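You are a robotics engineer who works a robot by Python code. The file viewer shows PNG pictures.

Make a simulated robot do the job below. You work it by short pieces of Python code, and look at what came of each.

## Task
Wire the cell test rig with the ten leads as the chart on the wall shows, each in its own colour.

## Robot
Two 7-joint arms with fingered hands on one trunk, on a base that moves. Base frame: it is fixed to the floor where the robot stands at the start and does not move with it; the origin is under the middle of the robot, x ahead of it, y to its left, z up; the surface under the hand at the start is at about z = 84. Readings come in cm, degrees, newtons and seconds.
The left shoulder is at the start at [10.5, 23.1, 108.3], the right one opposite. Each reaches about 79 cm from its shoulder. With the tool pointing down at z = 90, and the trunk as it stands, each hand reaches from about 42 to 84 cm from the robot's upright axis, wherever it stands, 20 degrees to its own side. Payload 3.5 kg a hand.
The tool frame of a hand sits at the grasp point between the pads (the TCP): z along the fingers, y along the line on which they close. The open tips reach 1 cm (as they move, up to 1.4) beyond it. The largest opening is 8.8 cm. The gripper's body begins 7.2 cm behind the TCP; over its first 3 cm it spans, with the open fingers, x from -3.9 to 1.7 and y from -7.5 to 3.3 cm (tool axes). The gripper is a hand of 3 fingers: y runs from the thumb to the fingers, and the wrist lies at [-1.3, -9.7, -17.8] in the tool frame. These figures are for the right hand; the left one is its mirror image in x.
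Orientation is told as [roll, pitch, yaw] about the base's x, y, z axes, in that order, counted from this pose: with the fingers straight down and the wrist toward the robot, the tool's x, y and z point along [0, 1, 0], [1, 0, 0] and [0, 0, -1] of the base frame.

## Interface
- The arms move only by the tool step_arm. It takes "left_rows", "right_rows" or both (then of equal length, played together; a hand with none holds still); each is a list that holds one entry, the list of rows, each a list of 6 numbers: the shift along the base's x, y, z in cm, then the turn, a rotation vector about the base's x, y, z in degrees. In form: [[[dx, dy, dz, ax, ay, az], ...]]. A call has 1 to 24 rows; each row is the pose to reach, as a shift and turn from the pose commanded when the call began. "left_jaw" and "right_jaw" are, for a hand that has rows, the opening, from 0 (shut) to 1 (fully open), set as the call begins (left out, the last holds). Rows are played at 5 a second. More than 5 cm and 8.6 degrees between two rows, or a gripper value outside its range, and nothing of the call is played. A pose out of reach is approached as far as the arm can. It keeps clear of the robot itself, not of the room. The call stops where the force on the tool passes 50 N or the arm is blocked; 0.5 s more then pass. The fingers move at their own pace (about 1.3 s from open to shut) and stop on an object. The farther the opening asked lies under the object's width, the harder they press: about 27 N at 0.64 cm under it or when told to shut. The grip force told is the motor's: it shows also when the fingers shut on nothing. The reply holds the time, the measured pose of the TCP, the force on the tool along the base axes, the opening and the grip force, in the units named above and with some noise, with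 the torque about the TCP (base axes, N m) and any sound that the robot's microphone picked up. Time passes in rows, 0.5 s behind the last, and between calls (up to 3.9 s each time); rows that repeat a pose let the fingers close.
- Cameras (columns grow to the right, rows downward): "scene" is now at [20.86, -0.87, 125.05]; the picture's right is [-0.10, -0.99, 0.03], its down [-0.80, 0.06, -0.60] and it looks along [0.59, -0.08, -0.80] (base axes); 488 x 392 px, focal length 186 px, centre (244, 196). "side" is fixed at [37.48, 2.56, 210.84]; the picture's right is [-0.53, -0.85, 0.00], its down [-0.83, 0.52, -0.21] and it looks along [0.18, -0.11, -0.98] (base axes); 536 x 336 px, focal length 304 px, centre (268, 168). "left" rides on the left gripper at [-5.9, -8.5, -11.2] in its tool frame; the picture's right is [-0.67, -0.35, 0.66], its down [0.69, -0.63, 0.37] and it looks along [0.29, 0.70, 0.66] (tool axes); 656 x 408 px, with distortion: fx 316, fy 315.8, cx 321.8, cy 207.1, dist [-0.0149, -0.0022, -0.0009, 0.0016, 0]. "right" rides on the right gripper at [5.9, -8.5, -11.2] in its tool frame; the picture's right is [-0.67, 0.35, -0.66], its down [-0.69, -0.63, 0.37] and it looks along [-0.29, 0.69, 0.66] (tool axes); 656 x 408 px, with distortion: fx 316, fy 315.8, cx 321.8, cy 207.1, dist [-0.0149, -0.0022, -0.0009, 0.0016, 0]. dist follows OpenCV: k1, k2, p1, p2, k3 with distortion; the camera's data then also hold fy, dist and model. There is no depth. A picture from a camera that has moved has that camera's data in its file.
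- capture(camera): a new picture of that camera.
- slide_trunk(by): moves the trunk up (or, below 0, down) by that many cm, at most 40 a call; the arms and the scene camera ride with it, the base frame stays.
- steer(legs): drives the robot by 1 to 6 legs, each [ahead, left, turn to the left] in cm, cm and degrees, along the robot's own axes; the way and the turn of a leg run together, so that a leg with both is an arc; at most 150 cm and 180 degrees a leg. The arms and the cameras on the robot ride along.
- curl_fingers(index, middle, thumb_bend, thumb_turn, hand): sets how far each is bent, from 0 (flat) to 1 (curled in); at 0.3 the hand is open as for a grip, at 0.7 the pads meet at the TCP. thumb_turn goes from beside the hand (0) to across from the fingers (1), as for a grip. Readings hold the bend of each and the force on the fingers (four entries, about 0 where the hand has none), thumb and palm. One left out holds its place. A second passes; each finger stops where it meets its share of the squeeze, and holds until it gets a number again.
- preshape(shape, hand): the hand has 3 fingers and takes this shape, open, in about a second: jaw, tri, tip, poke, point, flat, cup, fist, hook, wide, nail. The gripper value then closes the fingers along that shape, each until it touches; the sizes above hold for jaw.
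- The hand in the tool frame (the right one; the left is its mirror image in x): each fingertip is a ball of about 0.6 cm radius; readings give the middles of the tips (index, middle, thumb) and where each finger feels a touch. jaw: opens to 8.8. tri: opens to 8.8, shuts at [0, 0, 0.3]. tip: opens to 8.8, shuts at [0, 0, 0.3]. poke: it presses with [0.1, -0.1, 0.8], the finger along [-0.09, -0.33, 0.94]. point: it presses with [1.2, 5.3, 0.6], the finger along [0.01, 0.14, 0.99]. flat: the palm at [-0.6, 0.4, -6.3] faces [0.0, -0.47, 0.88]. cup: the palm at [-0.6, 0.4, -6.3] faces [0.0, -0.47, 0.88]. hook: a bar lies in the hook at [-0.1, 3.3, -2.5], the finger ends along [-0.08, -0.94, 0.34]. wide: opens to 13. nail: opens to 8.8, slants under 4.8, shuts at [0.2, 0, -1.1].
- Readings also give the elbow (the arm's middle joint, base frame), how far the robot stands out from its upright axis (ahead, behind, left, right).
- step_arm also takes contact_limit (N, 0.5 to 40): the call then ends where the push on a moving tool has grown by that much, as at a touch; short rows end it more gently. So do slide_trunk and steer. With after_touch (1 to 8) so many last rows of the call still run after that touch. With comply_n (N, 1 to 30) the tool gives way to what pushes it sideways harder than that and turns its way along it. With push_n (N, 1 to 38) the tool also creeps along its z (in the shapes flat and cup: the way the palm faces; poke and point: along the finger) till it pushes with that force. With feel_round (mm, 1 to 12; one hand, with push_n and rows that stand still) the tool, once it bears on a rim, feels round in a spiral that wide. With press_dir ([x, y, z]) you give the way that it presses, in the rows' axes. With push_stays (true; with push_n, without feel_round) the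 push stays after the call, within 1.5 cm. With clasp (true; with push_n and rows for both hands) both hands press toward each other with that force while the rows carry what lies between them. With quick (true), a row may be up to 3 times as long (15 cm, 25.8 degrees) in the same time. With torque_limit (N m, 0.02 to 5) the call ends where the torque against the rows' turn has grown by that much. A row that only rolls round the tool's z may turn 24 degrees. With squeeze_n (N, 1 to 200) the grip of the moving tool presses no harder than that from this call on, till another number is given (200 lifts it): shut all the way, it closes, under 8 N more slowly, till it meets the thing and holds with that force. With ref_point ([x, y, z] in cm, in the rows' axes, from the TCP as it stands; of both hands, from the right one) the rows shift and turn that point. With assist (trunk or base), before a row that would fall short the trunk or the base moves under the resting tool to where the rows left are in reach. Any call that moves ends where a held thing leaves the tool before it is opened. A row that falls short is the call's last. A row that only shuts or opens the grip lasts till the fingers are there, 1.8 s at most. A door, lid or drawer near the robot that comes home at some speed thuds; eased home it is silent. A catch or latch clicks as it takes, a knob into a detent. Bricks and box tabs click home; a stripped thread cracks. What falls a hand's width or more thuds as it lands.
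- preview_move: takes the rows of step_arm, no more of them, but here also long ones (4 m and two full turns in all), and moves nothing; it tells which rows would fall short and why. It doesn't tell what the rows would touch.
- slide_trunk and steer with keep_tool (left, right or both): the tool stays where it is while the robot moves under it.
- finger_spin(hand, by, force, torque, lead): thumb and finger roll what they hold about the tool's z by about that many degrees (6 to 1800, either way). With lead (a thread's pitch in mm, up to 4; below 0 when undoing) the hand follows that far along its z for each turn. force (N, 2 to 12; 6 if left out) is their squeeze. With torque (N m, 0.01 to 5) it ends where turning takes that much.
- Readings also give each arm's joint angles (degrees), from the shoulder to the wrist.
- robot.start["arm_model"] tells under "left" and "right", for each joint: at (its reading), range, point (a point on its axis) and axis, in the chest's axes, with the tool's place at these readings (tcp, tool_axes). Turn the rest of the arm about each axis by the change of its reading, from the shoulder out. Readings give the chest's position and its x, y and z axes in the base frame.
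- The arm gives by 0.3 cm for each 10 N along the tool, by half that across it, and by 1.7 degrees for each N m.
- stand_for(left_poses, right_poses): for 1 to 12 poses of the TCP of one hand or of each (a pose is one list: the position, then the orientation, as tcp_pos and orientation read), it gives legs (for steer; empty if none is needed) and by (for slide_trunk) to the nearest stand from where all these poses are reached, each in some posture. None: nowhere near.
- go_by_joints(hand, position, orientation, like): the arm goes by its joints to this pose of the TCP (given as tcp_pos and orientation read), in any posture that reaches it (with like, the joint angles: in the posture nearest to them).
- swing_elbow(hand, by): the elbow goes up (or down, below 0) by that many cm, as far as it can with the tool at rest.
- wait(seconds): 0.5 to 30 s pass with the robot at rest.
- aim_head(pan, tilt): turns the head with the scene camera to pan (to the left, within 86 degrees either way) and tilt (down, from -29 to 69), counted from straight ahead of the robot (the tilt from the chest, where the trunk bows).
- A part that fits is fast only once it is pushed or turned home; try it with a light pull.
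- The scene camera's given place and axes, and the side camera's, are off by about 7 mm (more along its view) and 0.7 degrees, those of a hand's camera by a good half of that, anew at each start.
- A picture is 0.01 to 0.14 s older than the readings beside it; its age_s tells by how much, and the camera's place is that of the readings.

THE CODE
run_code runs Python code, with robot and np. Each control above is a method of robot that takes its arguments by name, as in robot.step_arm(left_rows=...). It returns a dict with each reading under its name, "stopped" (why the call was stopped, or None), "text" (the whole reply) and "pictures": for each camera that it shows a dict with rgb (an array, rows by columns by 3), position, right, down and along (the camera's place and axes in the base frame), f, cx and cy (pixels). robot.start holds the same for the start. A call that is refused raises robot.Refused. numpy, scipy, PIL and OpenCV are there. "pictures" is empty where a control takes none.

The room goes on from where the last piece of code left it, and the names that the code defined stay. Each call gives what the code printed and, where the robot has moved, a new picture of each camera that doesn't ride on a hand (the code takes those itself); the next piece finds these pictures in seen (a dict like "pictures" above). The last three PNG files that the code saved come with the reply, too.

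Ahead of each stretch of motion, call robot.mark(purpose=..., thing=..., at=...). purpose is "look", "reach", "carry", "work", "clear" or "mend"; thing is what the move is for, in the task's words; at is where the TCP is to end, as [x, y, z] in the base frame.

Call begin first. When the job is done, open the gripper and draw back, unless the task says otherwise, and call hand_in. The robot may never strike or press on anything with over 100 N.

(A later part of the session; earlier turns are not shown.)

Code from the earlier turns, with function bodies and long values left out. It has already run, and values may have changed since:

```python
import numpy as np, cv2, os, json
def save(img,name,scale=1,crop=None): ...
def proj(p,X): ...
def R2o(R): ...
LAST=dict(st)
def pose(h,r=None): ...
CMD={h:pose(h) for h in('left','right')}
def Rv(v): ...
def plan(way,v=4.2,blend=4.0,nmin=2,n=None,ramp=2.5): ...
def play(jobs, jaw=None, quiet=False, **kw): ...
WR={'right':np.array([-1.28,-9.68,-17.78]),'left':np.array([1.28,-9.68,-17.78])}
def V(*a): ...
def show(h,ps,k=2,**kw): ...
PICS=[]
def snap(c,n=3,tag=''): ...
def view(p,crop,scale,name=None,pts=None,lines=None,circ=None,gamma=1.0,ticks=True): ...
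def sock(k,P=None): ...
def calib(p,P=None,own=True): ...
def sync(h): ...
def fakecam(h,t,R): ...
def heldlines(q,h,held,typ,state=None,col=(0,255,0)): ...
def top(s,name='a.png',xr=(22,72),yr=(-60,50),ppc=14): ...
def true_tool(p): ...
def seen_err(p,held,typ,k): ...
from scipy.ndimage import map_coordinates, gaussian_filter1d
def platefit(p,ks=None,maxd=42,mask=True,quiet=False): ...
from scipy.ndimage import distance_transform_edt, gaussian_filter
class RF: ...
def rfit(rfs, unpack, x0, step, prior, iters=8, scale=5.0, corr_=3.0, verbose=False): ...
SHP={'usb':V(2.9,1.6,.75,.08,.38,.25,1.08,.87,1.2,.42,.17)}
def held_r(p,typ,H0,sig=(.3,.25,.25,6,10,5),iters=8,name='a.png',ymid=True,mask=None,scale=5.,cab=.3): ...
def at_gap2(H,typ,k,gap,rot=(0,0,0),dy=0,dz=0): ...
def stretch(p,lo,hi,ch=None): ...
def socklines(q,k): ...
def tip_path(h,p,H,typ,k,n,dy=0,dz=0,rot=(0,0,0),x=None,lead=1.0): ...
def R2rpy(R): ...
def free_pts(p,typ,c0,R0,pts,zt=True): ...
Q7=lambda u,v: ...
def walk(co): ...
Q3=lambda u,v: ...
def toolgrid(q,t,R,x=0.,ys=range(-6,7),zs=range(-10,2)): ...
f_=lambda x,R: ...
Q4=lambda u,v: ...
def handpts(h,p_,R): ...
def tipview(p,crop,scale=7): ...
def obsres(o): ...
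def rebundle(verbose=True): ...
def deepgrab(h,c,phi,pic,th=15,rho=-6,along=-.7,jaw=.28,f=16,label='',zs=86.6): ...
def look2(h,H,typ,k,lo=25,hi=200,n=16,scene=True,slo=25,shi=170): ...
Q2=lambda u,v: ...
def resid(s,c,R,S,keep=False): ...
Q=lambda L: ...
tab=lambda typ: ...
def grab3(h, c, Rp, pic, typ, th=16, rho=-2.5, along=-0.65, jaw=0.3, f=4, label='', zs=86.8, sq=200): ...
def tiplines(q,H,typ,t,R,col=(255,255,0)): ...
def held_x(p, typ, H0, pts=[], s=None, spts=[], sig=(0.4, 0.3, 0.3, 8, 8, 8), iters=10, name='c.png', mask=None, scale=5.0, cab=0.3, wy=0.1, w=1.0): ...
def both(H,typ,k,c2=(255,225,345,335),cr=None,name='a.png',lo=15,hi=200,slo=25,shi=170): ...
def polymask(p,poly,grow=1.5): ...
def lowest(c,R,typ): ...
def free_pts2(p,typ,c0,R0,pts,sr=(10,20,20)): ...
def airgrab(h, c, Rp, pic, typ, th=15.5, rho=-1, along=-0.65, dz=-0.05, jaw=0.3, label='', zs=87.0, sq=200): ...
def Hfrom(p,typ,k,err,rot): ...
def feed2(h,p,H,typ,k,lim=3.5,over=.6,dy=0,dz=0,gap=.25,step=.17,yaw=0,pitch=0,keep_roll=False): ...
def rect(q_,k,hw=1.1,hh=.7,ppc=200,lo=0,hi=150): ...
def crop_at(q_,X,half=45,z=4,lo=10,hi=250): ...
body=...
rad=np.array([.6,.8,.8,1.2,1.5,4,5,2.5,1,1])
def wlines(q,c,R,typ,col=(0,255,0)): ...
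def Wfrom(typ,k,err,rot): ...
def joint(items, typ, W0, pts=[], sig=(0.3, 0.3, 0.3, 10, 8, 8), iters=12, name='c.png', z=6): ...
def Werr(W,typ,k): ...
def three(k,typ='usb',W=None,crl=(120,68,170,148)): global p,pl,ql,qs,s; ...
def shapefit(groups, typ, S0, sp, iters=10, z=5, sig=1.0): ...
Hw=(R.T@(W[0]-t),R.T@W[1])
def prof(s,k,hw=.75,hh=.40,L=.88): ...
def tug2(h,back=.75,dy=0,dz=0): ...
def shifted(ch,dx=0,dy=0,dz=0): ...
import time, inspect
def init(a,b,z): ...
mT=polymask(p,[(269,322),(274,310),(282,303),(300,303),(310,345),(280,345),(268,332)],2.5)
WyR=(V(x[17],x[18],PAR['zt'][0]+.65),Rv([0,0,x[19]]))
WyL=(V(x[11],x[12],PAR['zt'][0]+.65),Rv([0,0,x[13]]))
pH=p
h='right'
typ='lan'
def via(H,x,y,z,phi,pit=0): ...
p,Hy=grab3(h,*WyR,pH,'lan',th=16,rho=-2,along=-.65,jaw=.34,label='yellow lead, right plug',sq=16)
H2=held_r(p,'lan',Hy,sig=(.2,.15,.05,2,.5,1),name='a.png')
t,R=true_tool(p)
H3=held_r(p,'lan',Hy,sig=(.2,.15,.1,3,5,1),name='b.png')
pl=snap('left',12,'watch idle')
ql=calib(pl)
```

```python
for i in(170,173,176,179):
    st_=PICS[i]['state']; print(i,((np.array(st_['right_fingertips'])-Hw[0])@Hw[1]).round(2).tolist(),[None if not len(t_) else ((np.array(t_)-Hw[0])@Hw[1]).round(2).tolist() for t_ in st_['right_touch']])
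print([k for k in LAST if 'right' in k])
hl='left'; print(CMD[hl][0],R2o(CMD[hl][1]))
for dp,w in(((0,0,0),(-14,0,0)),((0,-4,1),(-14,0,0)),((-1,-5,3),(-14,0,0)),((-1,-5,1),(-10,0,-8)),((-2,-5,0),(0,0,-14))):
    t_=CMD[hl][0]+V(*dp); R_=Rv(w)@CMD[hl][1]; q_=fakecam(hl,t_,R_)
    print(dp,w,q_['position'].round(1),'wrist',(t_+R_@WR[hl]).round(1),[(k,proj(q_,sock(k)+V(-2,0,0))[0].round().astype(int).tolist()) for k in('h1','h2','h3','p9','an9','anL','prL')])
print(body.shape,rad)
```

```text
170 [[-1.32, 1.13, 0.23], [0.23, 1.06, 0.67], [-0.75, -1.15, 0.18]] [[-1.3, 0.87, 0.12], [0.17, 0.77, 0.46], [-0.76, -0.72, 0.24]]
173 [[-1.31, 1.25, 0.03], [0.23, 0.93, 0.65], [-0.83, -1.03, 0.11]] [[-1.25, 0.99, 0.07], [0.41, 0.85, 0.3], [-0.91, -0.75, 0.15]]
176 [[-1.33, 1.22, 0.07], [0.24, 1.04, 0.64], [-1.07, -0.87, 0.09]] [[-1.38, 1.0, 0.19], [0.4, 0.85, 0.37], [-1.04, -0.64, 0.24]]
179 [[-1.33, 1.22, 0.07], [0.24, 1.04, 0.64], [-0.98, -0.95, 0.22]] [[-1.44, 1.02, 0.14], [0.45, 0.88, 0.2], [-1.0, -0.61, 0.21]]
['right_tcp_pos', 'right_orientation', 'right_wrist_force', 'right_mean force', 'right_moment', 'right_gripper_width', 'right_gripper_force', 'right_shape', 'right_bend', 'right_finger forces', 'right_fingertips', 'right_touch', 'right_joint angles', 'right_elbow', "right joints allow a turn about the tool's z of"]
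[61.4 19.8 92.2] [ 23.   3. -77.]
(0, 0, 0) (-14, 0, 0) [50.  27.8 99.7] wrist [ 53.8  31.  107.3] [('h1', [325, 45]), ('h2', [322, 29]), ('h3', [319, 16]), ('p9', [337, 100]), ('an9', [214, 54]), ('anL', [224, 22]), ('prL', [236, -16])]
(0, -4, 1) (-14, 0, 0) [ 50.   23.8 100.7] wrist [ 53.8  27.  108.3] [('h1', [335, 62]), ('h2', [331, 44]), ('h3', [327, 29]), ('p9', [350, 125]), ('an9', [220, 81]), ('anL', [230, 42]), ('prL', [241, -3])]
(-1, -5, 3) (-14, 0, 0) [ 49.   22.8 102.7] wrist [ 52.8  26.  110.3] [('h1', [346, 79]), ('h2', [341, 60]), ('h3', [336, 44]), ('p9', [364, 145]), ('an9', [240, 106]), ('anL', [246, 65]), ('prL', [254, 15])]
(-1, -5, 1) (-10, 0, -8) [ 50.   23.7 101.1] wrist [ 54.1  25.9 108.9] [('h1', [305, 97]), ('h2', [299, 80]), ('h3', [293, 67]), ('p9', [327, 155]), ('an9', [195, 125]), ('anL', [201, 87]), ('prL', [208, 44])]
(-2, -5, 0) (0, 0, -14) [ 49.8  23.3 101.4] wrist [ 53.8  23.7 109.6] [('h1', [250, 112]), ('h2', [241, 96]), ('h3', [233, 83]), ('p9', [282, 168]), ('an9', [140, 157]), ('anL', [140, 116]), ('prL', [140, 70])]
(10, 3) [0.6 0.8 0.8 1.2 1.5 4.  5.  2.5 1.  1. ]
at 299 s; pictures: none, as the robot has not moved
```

```python
Hy=H2; k='h2'; sync(h) if False else None
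c0=CMD[h]; print(c0[0],pose(h)[0])
e=at_gap2(Hy,typ,k,.55)
way=[c0,(c0[0]+V(0,0,.9),c0[1]),via(Hy,36.5,-1.5,86.2,-127),via(Hy,42,-6,86.4,-102),via(Hy,48.5,-7.5,86.9,-72),via(Hy,53,-11,88.4,-42),via(Hy,57,-18,88.5,-12),(e[0]+V(-2.5,0,0),e[1]),e]
ps=plan(way,blend=2.5,v=3.8); show(h,ps,3)
lt=(CMD[hl][0]+V(-1,-2,0),Rv([0,0,-12])@CMD[hl][1]); pl_=plan([CMD[hl],lt],n=8)
robot.mark(purpose='carry',thing='yellow lead to NETWORK HUB LAN 2',at=[round(float(x),1) for x in e[0]])
r=play({h:ps,hl:pl_})
p=snap(h,16,'near h2'); platefit(p); s=snap('scene',24,'near h2'); platefit(s,maxd=80,mask=False,quiet=True); pl=snap('left',16,'watch h2'); platefit(pl,maxd=60)
t,R=true_tool(p); W=(t+R@Hy[0],R@Hy[1]); print(Werr(W,typ,k))
view(p,(0,0,656,408),2,'a.png'); view(pl,(0,0,656,408),2,'b.png')
```

```text
[35.24  1.39 85.1 ] [35.24  1.39 85.1 ]
[35.4  1.2 85.8] [ 153.   21. -131.  134.  122.  -72.  171.] 0.0 el [ 31.  -0. 129.] wr [ 30.  11. 103.]
[39.5 -2.9 86.6] [ 133.   49. -120.  140.  105. -102.  165.] 0.0 el [ 36. -16. 123.] wr [ 32.   5. 104.]
[44.  -5.6 86.8] [ 105.   71.  -94.  142.   86. -111.  131.] 0.0 el [ 32. -28. 114.] wr [ 34.  -1. 104.]
[48.3 -6.7 87.2] [ 85.  80. -74. 137.  72. -88.  87.] 0.0 el [ 28. -33. 110.] wr [ 38.  -6. 104.]
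[51.3 -9.2 88.2] [ 75.  88. -63. 128.  76. -60.  42.] 0.0 el [ 24. -35. 110.] wr [ 41. -13. 105.]
[ 54.  -13.2  88.7] [ 69.  91. -57. 113. 108. -48. -16.] 0.0 el [ 22. -36. 110.] wr [ 46. -20. 106.]
[ 57.3 -18.5  88.7] [ 52.  74. -24.  87. 132. -84. -48.] 0.0 el [ 25. -35. 101.] wr [ 52. -28. 106.]
[ 62.3 -20.6  88.3] [  61.   55.  -11.   62.  129. -114.  -52.] 0.0 el [ 31. -29.  98.] wr [ 59. -31. 106.]
22 rows; max step 2.81 7.26 7.26
right tcp [62.13, -20.8, 88.33] [-16.3, -1.2, 92.3] F [0.1, 1.5, -0.3] M [0.0, -0.02, -0.01] w 1.0 g 11.5 ff [7.5, 4.7, 0.0, 0.1, 11.9, 0.0]
   q [90.2, 76.6, -82.5, 64.9, 164.9, -78.7, -80.0] elbow [30.29, -31.84, 109.77] tips [[0.6, 1.09, 0.31], [-0.94, 0.96, 0.23], [0.11, -1.18, 0.27]]
left tcp [60.22, 17.66, 92.04] [22.9, 3.0, -88.8] F [0.1, 0.9, -0.4] M [0.01, -0.01, 0.02] w 3.01 g 0.1 ff [0.0, 0.0, 0.0, 0.0, 0.0, 0.0]
   q [86.2, 44.6, -52.3, 92.1, 101.4, -75.7, -13.2] elbow [38.54, 49.99, 103.25] tips [[-0.51, 2.26, 0.41], [0.93, 2.2, 0.32], [-0.12, -2.34, 0.29]]
   stopped: None | clock: 303.4 | left joints allow a turn about the tool's z of: [220.0, -160.0] | right joints allow a turn about the tool's z of: [60.0, -170.0]
true-reading [ 0.15  0.07 -0.02] rot [-0.16 -0.02  0.01] {'anU': (18, 0.35), 'an9': (20, 0.26), 'anL': (20, 0.28), 'p19': (11, 0.22), 'p5': (15, 0.22), 'p9': (15, 0.15), 'h2': (7, 0.09)}
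true-reading [ 0.02 -0.09 -0.01] rot [ 0.24  0.16 -0.12] {'mon12': (7, 0.27), 'an9': (17, 0.64), 'anL': (18, 0.18), 'prL': (18, 0.33), 'cA': (3, 1.83), 'cL': (16, 0.63), 'p5': (1, 2.03), 'p9': (15, 0.18), 'h5': (17, 0.41), 'h1': (17, 0.32), 'h2': (20, 0.34), 'h3': (19, 0.33)}
(array([-0.57, -0.12, -0.05]), array([-0.05,  0.68, -0.39]))
at 305 s; pictures: scene, side, a.png, b.png
```

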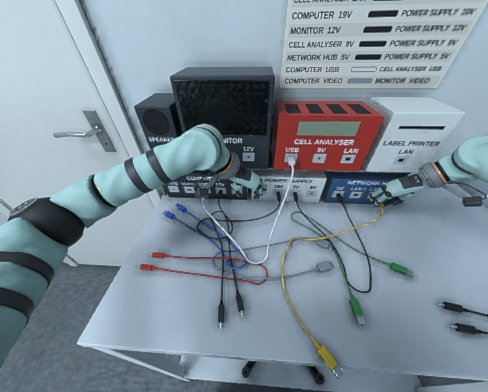

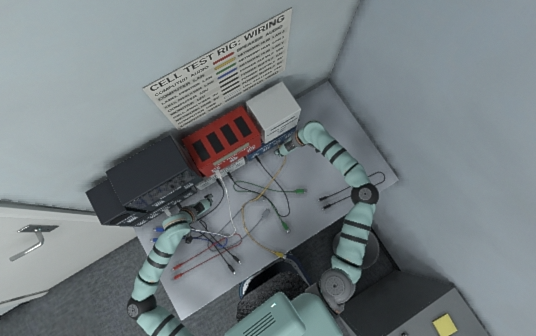

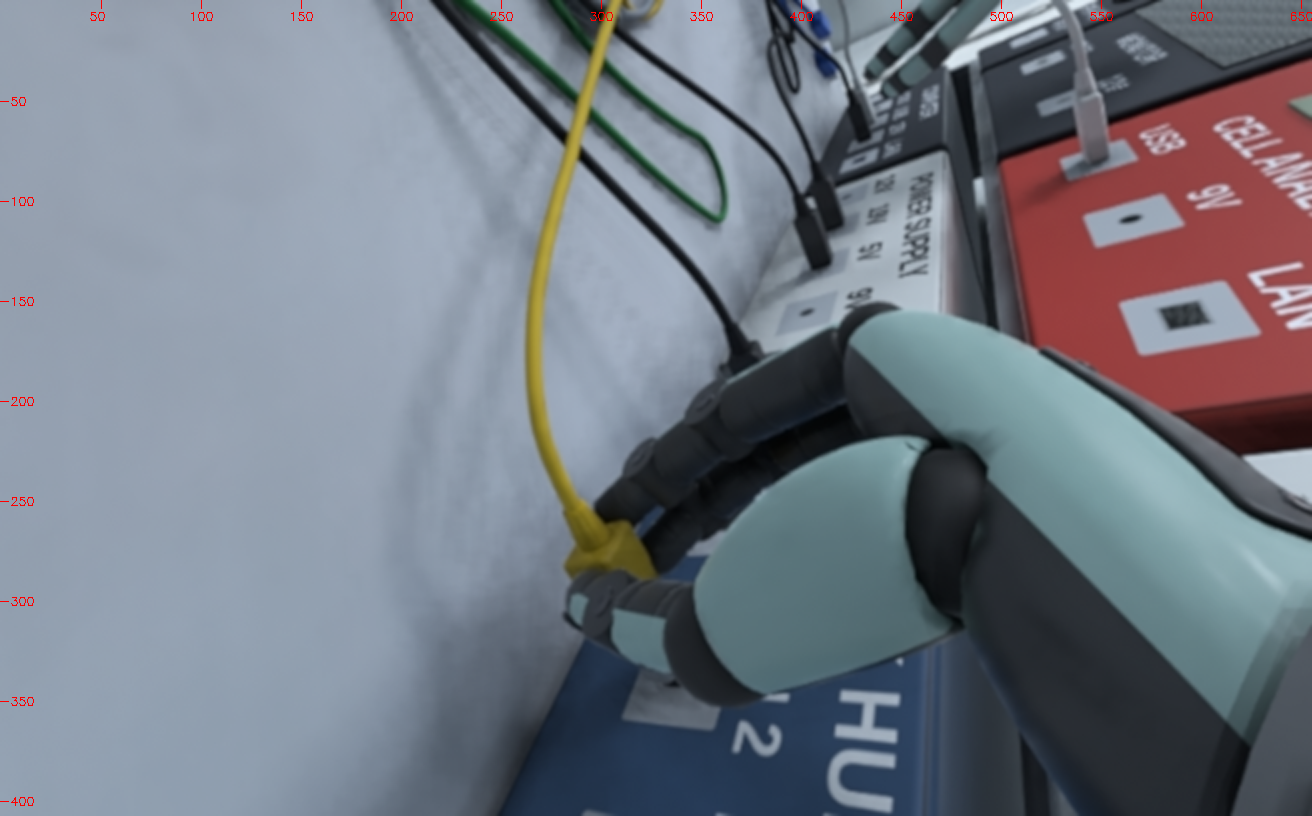

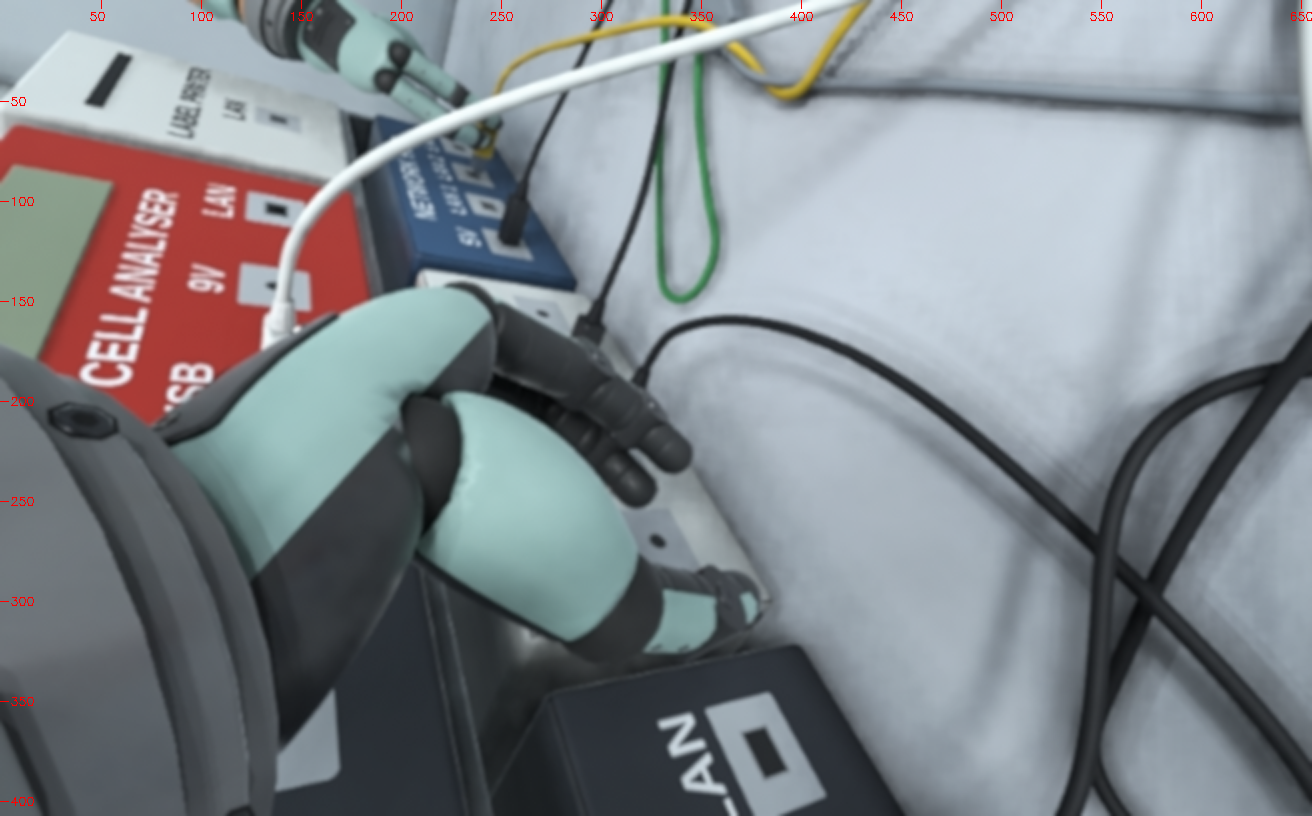

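```python
top(s,'a.png',xr=(20,70),yr=(-35,35),ppc=18)
view(s,(260,200,400,390),6,'b.png')
view(pl,(215,55,275,115),16,'c.png',lines=wlines(calib(pl),*W,typ)+socklines(calib(pl),k)[:4])
```

```text
at 305 s; pictures: a.png, b.png, c.png
```

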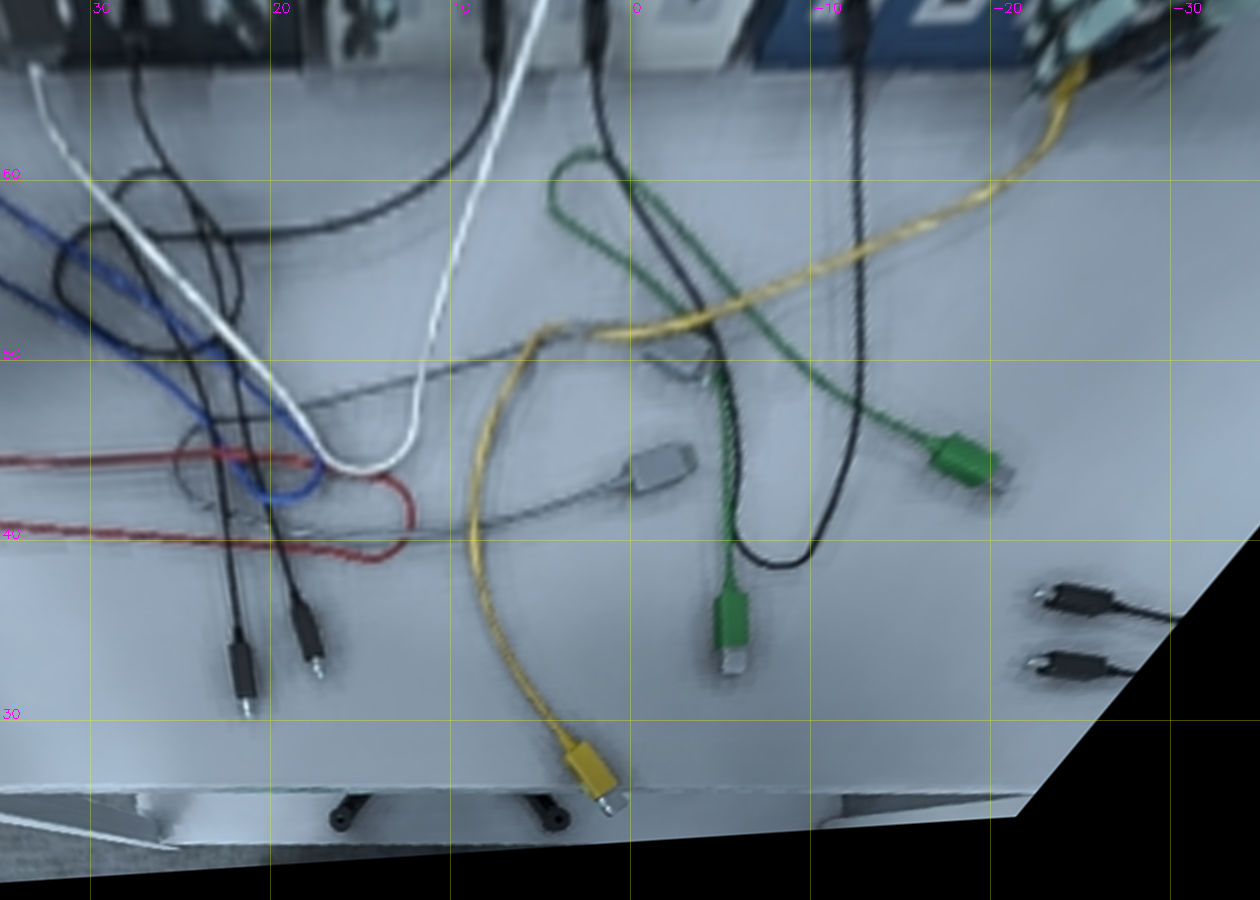

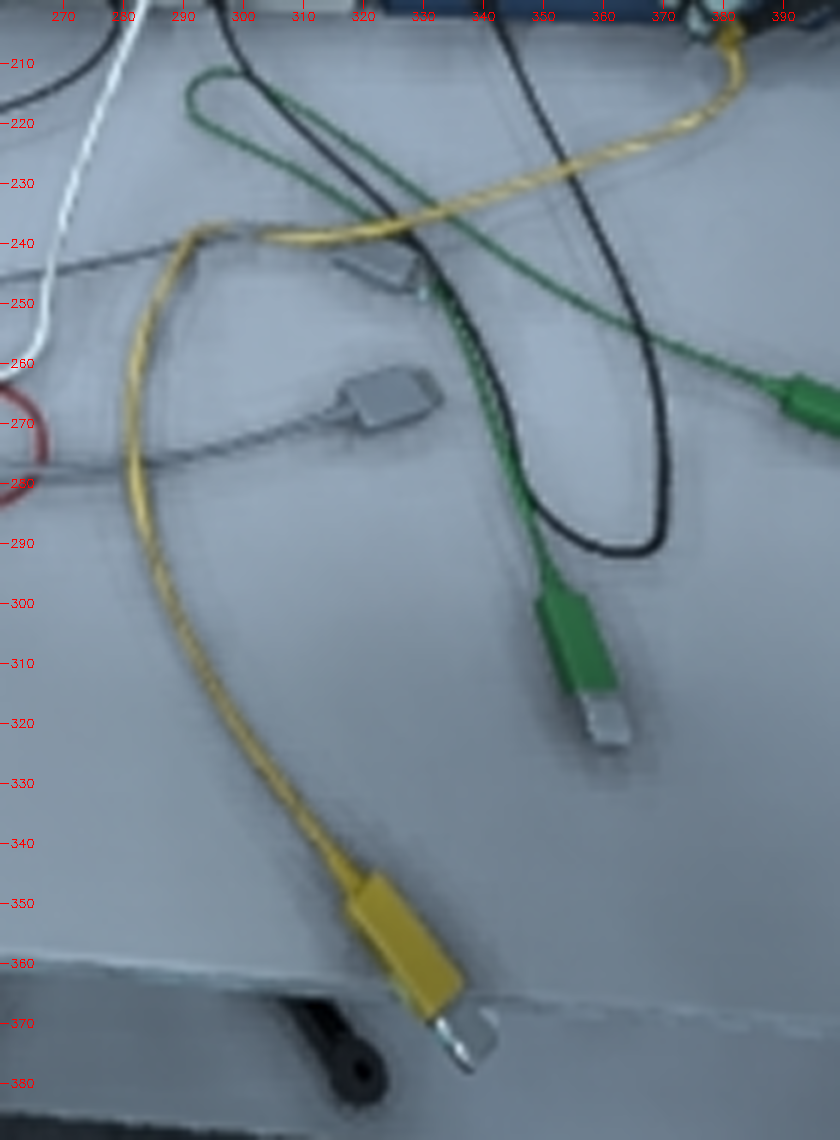

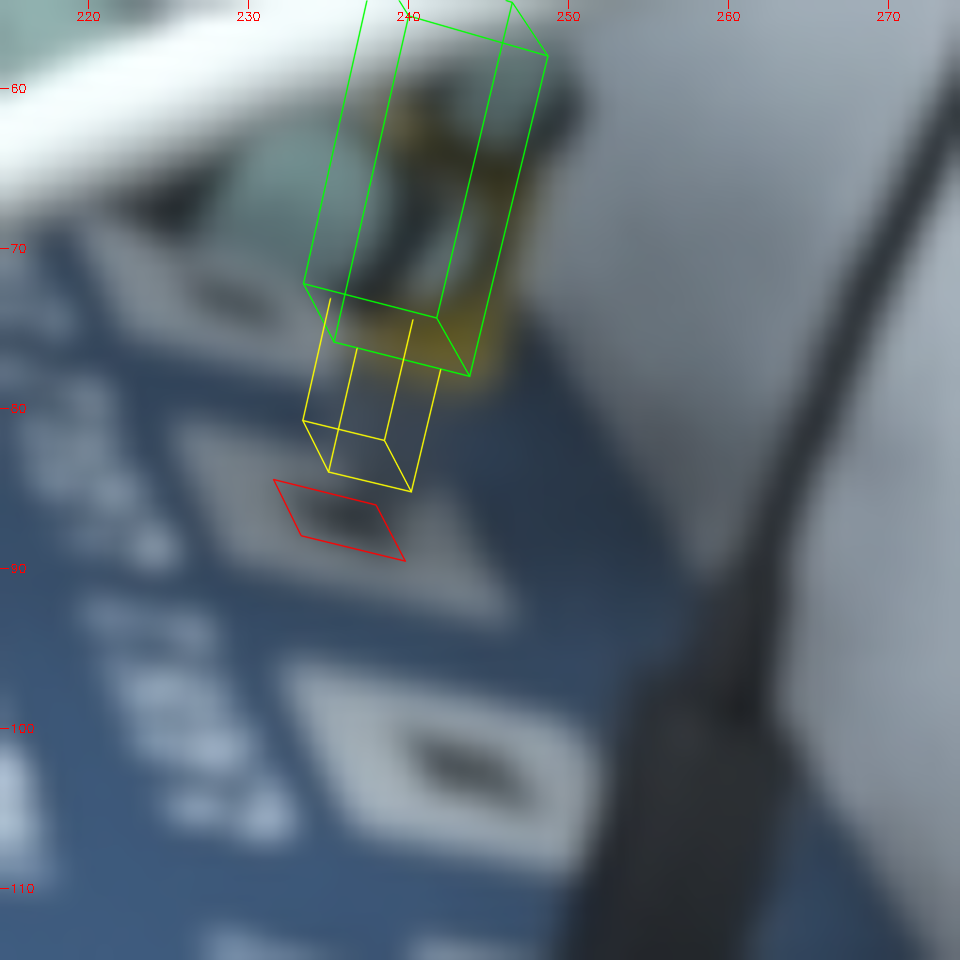

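```python
def watch(k,typ,W,lo=15,hi=140,name='a.png',zl=14):
    ql=calib(pl); qs=calib(s); q=calib(p); tip=W[0]+W[1][:,0]*1.6
    u=proj(ql,tip)[0].round().astype(int); r_=int(np.clip(900/np.linalg.norm(tip-ql['position']),18,45)); cl=(max(u[0]-r_,0),max(u[1]-r_,0),u[0]+r_,u[1]+r_); zl=int(round(560/(2*r_)))
    u=proj(qs,W[0])[0].round().astype(int); cs=(u[0]-12,u[1]-12,u[0]+12,u[1]+12)
    u=proj(q,W[0])[0].round().astype(int); cp=(u[0]-45,u[1]-50,u[0]+45,u[1]+40)
    cols=[np.vstack([view(stretch(P_,a,b),c_,z,lines=wlines(q_,*W,typ)+socklines(q_,k)),view(stretch(P_,a,b),c_,z)]) for P_,q_,c_,z,a,b in((pl,ql,cl,zl,lo,hi),(s,qs,cs,22,lo,hi+20),(p,q,cp,6,10,170))]
    m=max(i.shape[0] for i in cols); save(np.hstack([np.pad(i,((0,m-i.shape[0]),(0,4),(0,0))) for i in cols]),name); print(Werr(W,typ,k))
watch(k,typ,W)
H4=held_r(p,'lan',Hy,sig=(.2,.15,.1,3,5,3),name='b.png'); print(seen_err(p,H4,typ,k))
H5=held_r(p,'lan',Hy,sig=(.2,.15,.05,2,.5,2),name='c.png'); print(seen_err(p,H5,typ,k))
```

```text
(array([-0.57, -0.12, -0.05]), array([-0.05,  0.68, -0.39]))
thumb shift [1 0] 0.94
held change [ 0.   -0.02 -0.06 -2.29 -1.35 -3.45] +- [0.02 0.03 0.03 0.88 0.57 0.56] tip sd [0.04 0.04] rms 5.3
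  tips in plug [[-1.39, 1.24, -0.02], [0.07, 1.24, 0.47], [-0.7, -0.97, 0.01]] touch [[-1.38, 0.85, -0.06], [0.04, 0.96, 0.39], [-0.56, -0.7, 0.11]]
(array([-0.58, -0.29, -0.05]), array([-2.37, -0.67, -3.82]))
thumb shift [1 0] 0.94
held change [-0.01 -0.   -0.07 -1.66 -0.32 -2.23] +- [0.02 0.02 0.02 0.77 0.38 0.43] tip sd [0.04 0.03] rms 5.4
  tips in plug [[-1.36, 1.26, -0.05], [0.1, 1.23, 0.46], [-0.71, -0.97, 0.02]] touch [[-1.35, 0.86, -0.09], [0.06, 0.94, 0.39], [-0.57, -0.7, 0.12]]
(array([-0.59, -0.22, -0.11]), array([-1.72,  0.36, -2.61]))
at 305 s; pictures: a.png, b.png, c.png
```

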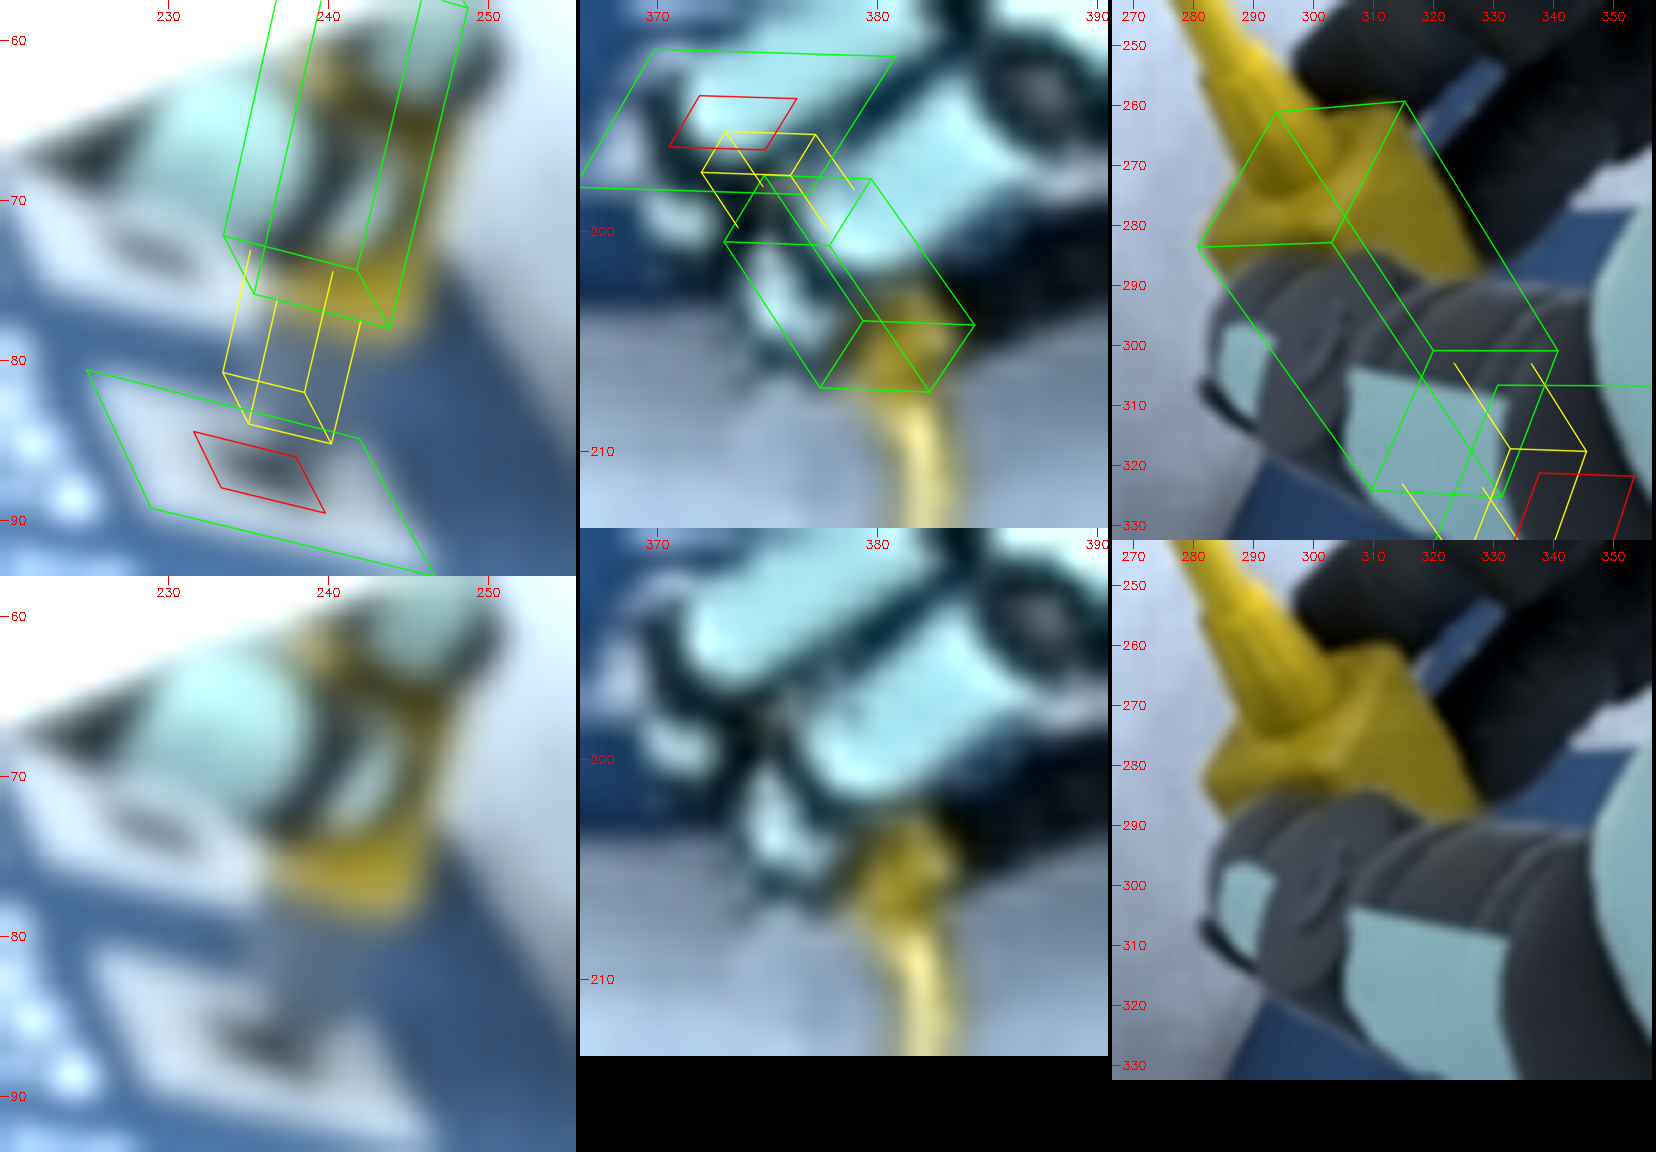

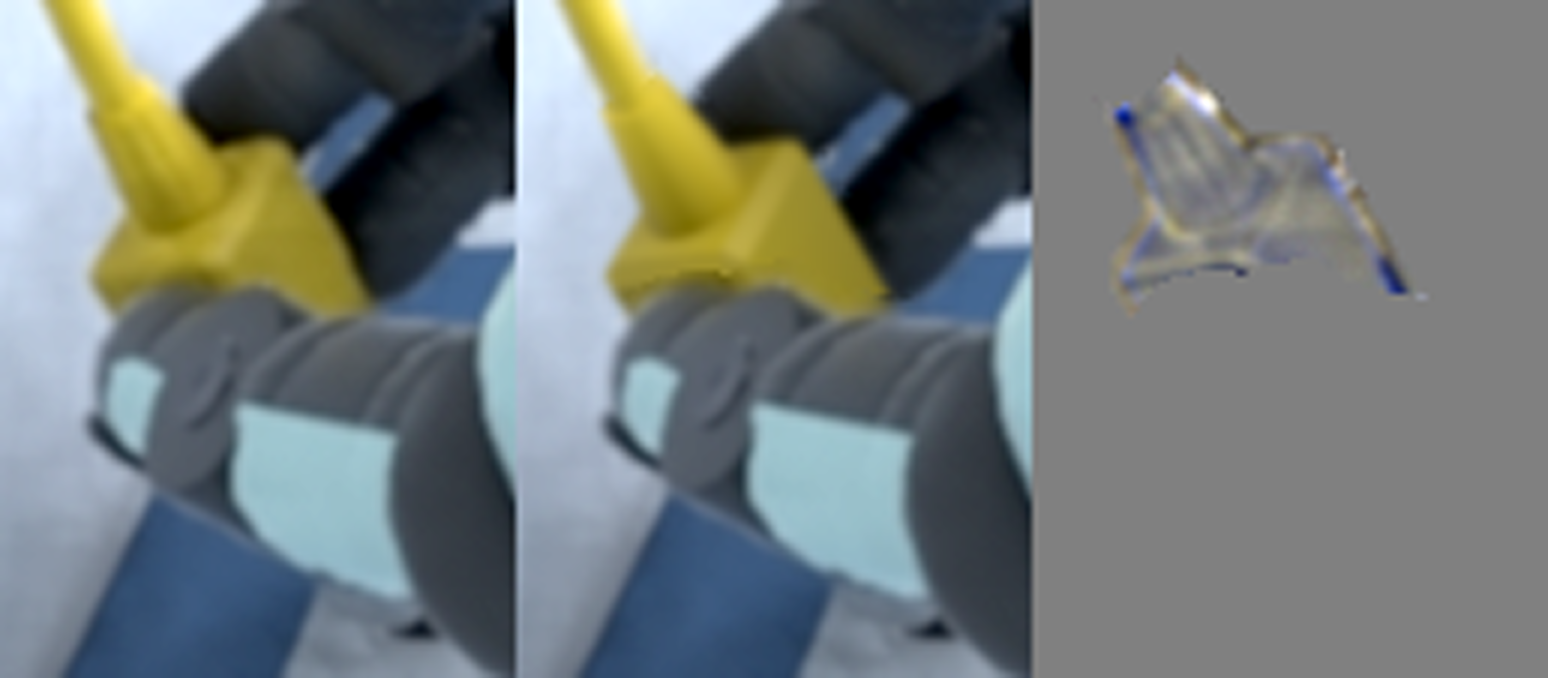

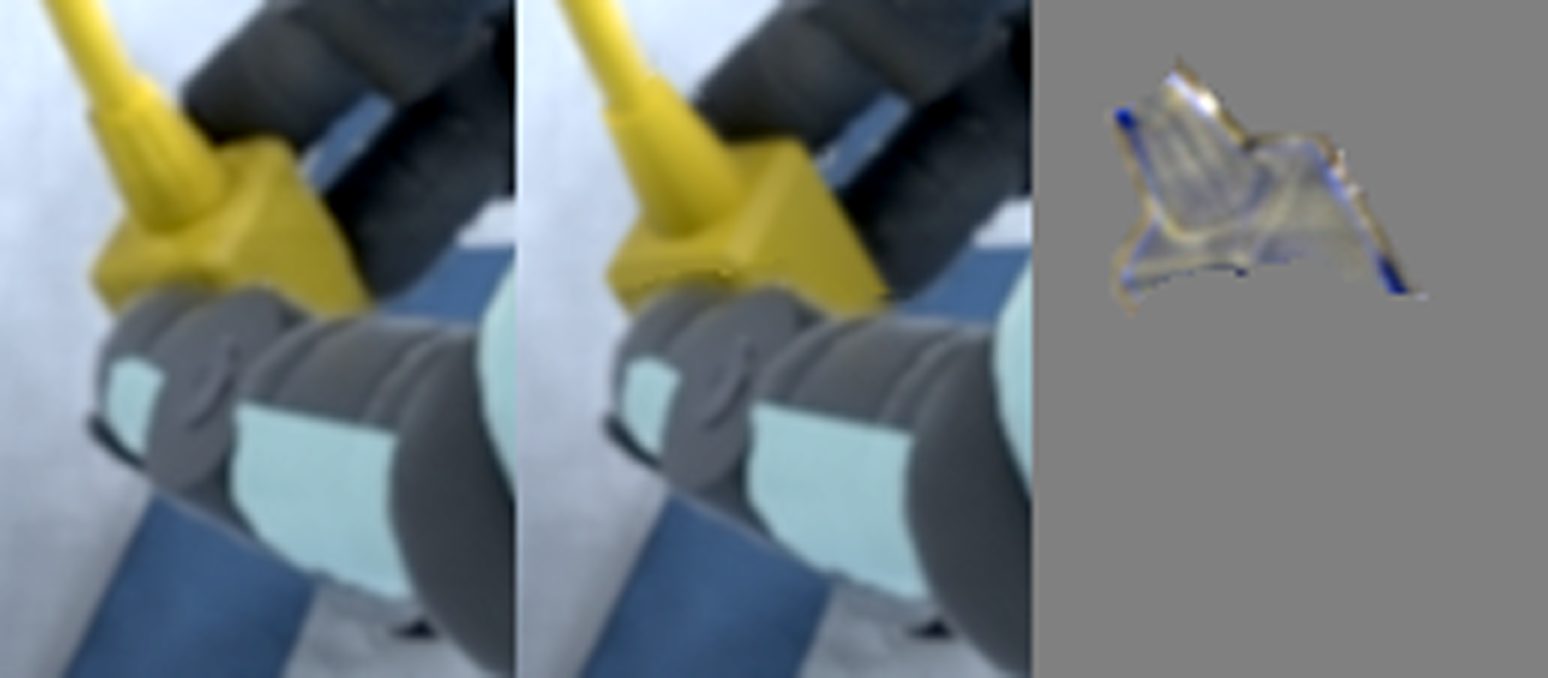

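```python
def ycc(p):
    im=p['rgb'].astype(np.float32); Yl=im@V(.299,.587,.114); return Yl,im[...,2]-Yl,im[...,0]-Yl
Yl,Cb,Cr=ycc(pH)
# edge profile across the left yellow plug's lower-left edge and the top-right edge
for a,b,nm in(((205,328),(232,351),'top right edge'),((175,357),(200,376),'lower left edge')):
    a=V(*a);b=V(*b);t_=(b-a)/np.linalg.norm(b-a);n_=V(-t_[1],t_[0]); o=np.arange(-5,5.1,1.)
    P_=a[None,None]+np.linspace(0,1,25)[:,None,None]*(b-a)+o[None,:,None]*n_
    for ch,nn in((Yl,'Y'),(Cb,'Cb'),(pH['rgb'][...,2].astype(float),'B'),(pH['rgb'][...,0].astype(float),'R')): print(nm,nn,map_coordinates(ch,[P_[...,1],P_[...,0]],order=3).mean(0).round())
Yl,Cb,Cr=ycc(p)
im=np.hstack([np.clip((-Cb+20)*2.2,0,255)[235:305,265:345],np.clip(Yl*1.8,0,255)[235:305,265:345]]); save(np.dstack([im]*3).astype(np.uint8),'a.png',10)
Yl,Cb,Cr=ycc(pl)
im=np.hstack([np.clip((-Cb+40)*2.5,0,255)[55:100,220:260],np.clip((Cr+30)*4,0,255)[55:100,220:260],np.clip((Yl-30)*2.5,0,255)[55:100,220:260]]); save(np.dstack([im]*3).astype(np.uint8),'b.png',13)
```

```text
top right edge Y [ 70.  68.  68.  76.  90.  97. 100. 103. 103. 103. 103.]
top right edge Cb [  6.   4.  -1. -12. -28. -44. -55. -61. -63. -63. -63.]
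top right edge B [75. 72. 67. 65. 62. 53. 45. 42. 41. 40. 40.]
top right edge R [ 65.  64.  66.  78.  97. 108. 114. 119. 119. 119. 119.]
lower left edge Y [119. 117. 113. 109. 104.  98.  89.  80.  79.  80.  81.]
lower left edge Cb [-59. -53. -48. -46. -41. -32. -19.  -6.   3.   6.   7.]
lower left edge B [60. 64. 65. 63. 63. 66. 70. 75. 81. 86. 88.]
lower left edge R [134. 130. 126. 120. 114. 106.  93.  80.  76.  76.  77.]
at 305 s; pictures: a.png, b.png
```

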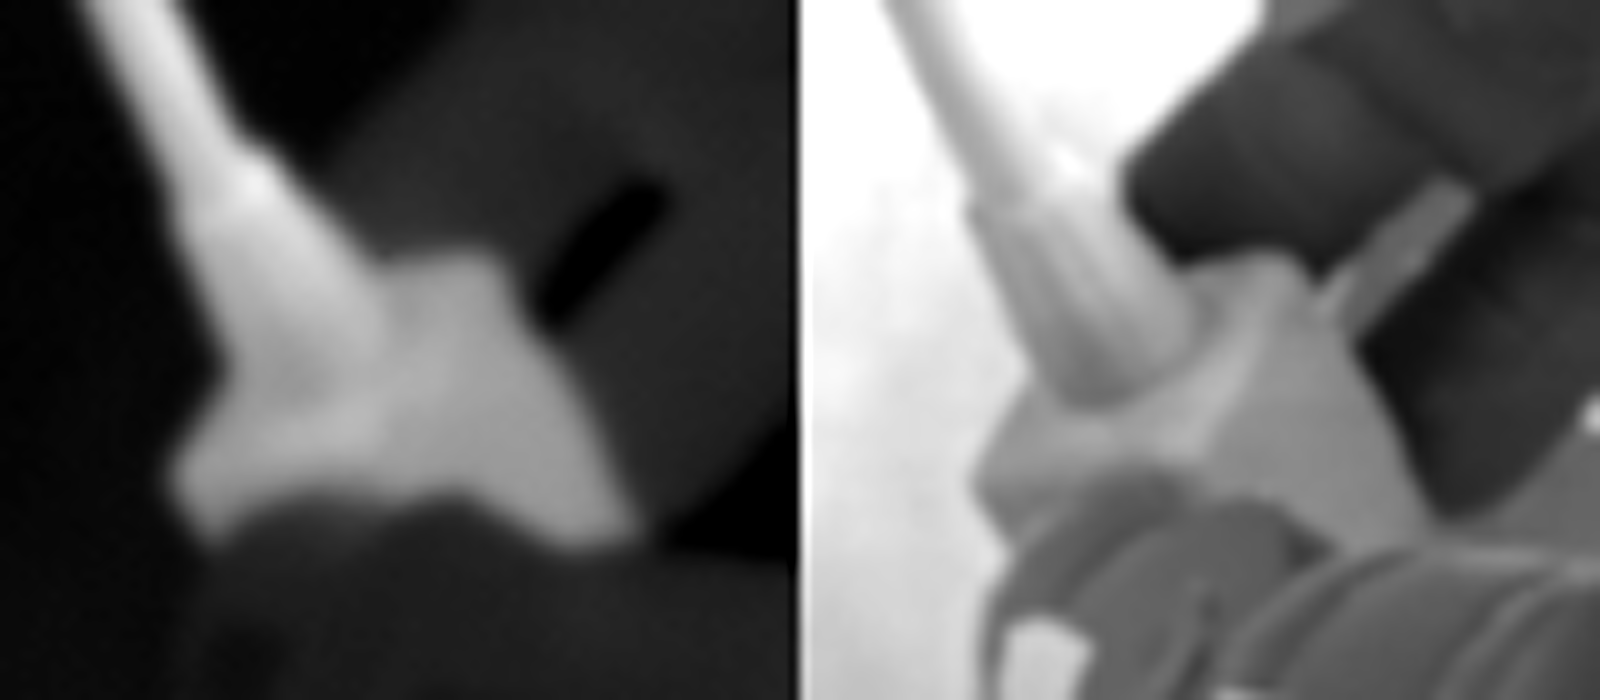

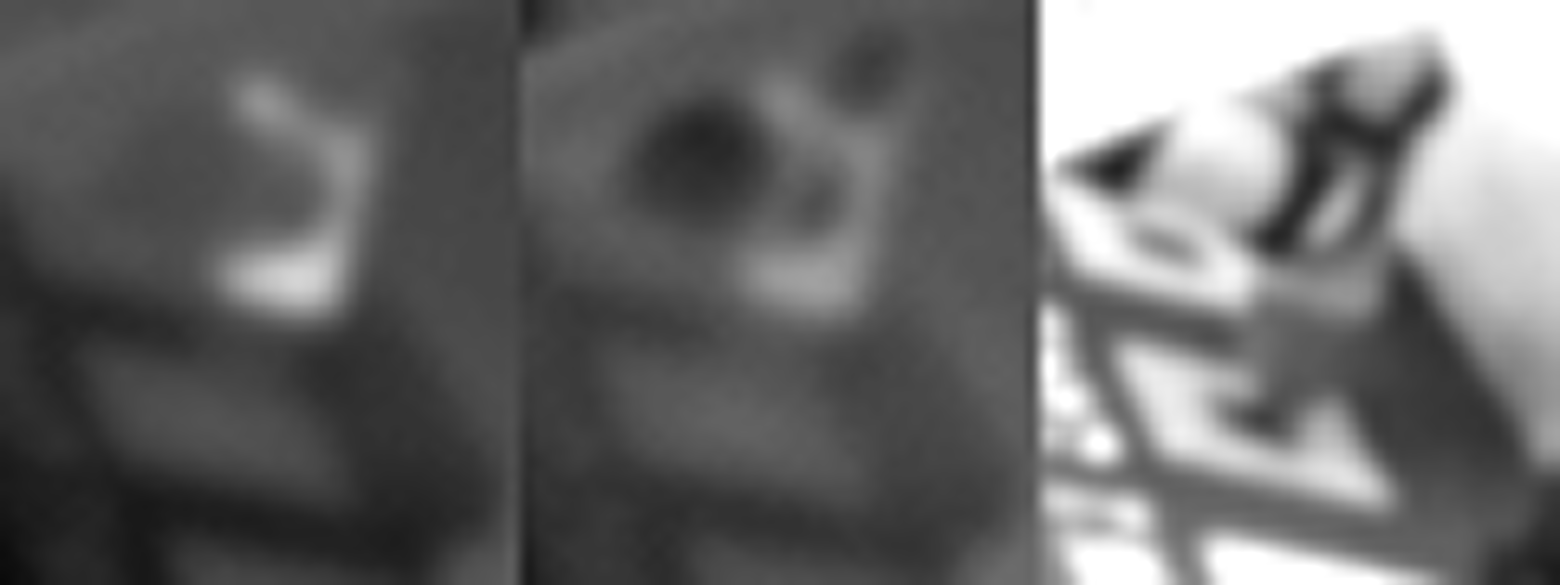

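```python
class RF2(RF):
    dd=3.
    def setbg(s,c,R,S):
        A=s.feats(c,R,S); cov=A[...,-2]>.5; dout=distance_transform_edt(~cov); out=(dout>=s.dd)&s.ok
        idx=distance_transform_edt(~out,return_distances=False,return_indices=True); s.bg=gaussian_filter(s.im[idx[0],idx[1]],(.7,.7,0))
        s.use=s.ok&(dout<s.du)&(distance_transform_edt(A[...,-1]<.3)>3); s.wt=np.ones(s.use.sum())
def rfpair(p,q,c,R,S,mask=None,ss=3,cab=.3,wl_=.6,wc=1.5,sl=1.1,sc=1.6,lum=True):
    Yl,Cb,Cr=ycc(p); out=[]
    mc=None if mask is None else distance_transform_edt(~mask)<=1.2
    a=RF2({'rgb':np.dstack([Cb,Cr,0*Cb])*wc+128},q,c,R,S,mask=mc,ss=ss,pad=13,sig=sc,cab=cab); a.dd,a.du=4.2,3.5; out.append(a)
    if lum: b=RF2({'rgb':np.dstack([Yl]*3)*wl_},q,c,R,S,mask=mask,ss=ss,pad=13,sig=sl,cab=cab); b.dd,b.du=3,2.5; out.append(b)
    return out
def showrf(rfs,name,z=5):
    ims=[rf.pic(z) for rf in rfs]; w=max(i.shape[1] for i in ims); save(np.vstack([np.pad(i,((0,4),(0,w-i.shape[1]),(0,0))) for i in ims]),name)
def shapefit2(groups,typ,S0,sp,iters=10,z=4,name='a.png'):
    # groups: [(W0,[(pic,mask)],prior sd)]
    x0=np.r_[S0,np.zeros(6*len(groups))]; rfs=[]; gi=[]
    for j,(W0,its,_) in enumerate(groups):
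        for p_,m in its:
            o=rfpair(p_,calib(p_),*W0,V(*S0),m); rfs+=o; gi+=[j]*len(o)
    Wg=lambda x:[(W0[0]+W0[1]@e[:3],W0[1]@Rv(e[3:])) for (W0,_,_),e in zip(groups,x[11:].reshape(-1,6))]
    def un(x): w=Wg(x); return [(*w[j],x[:11]) for j in gi]
    sd=np.r_[sp,np.concatenate([g[2] for g in groups])]
    x,C=rfit(rfs,un,x0,np.r_[[.03,.03,.03,.015,.015,.015,.03,.03,.03,.03,.015],np.tile([.02,.02,.02,1.2,.8,.8],len(groups))],lambda x:(x-x0)/sd,iters)
    print('shape',x[:11].round(3).tolist(),'\n +-',np.sqrt(np.diag(C))[:11]); print(x[11:].reshape(-1,6),[round(float(np.sqrt((rf.r**2).mean())),1) for rf in rfs])
    showrf(rfs,name,z); return x[:11],Wg(x)
t0=time.time()
S,Ws=shapefit2([(WyL,[(pH,None)],(.3,.3,.05,1,1,5)),(WyR,[(pH,mT)],(.3,.3,.05,1,1,5))],'lan',SHP['lan'],(.2,.2,.2,.05,.08,.06,.15,.2,.2,.2,.05),iters=9); print(time.time()-t0)
```

```text
shape [2.927, 1.435, 1.238, 0.125, 0.4, 0.254, 1.009, 1.139, 1.198, 0.72, 0.186] 
 +- [0.02 0.01 0.01 0.01 0.01 0.   0.01 0.03 0.01 0.03 0.01]
[[-0.05 -0.02  0.03  0.14  0.8   0.21]
 [-0.01 -0.02  0.04 -0.17  0.66  0.11]] [1.2, 1.8, 1.1, 1.4]
350.3557300567627
at 305 s; pictures: a.png
```

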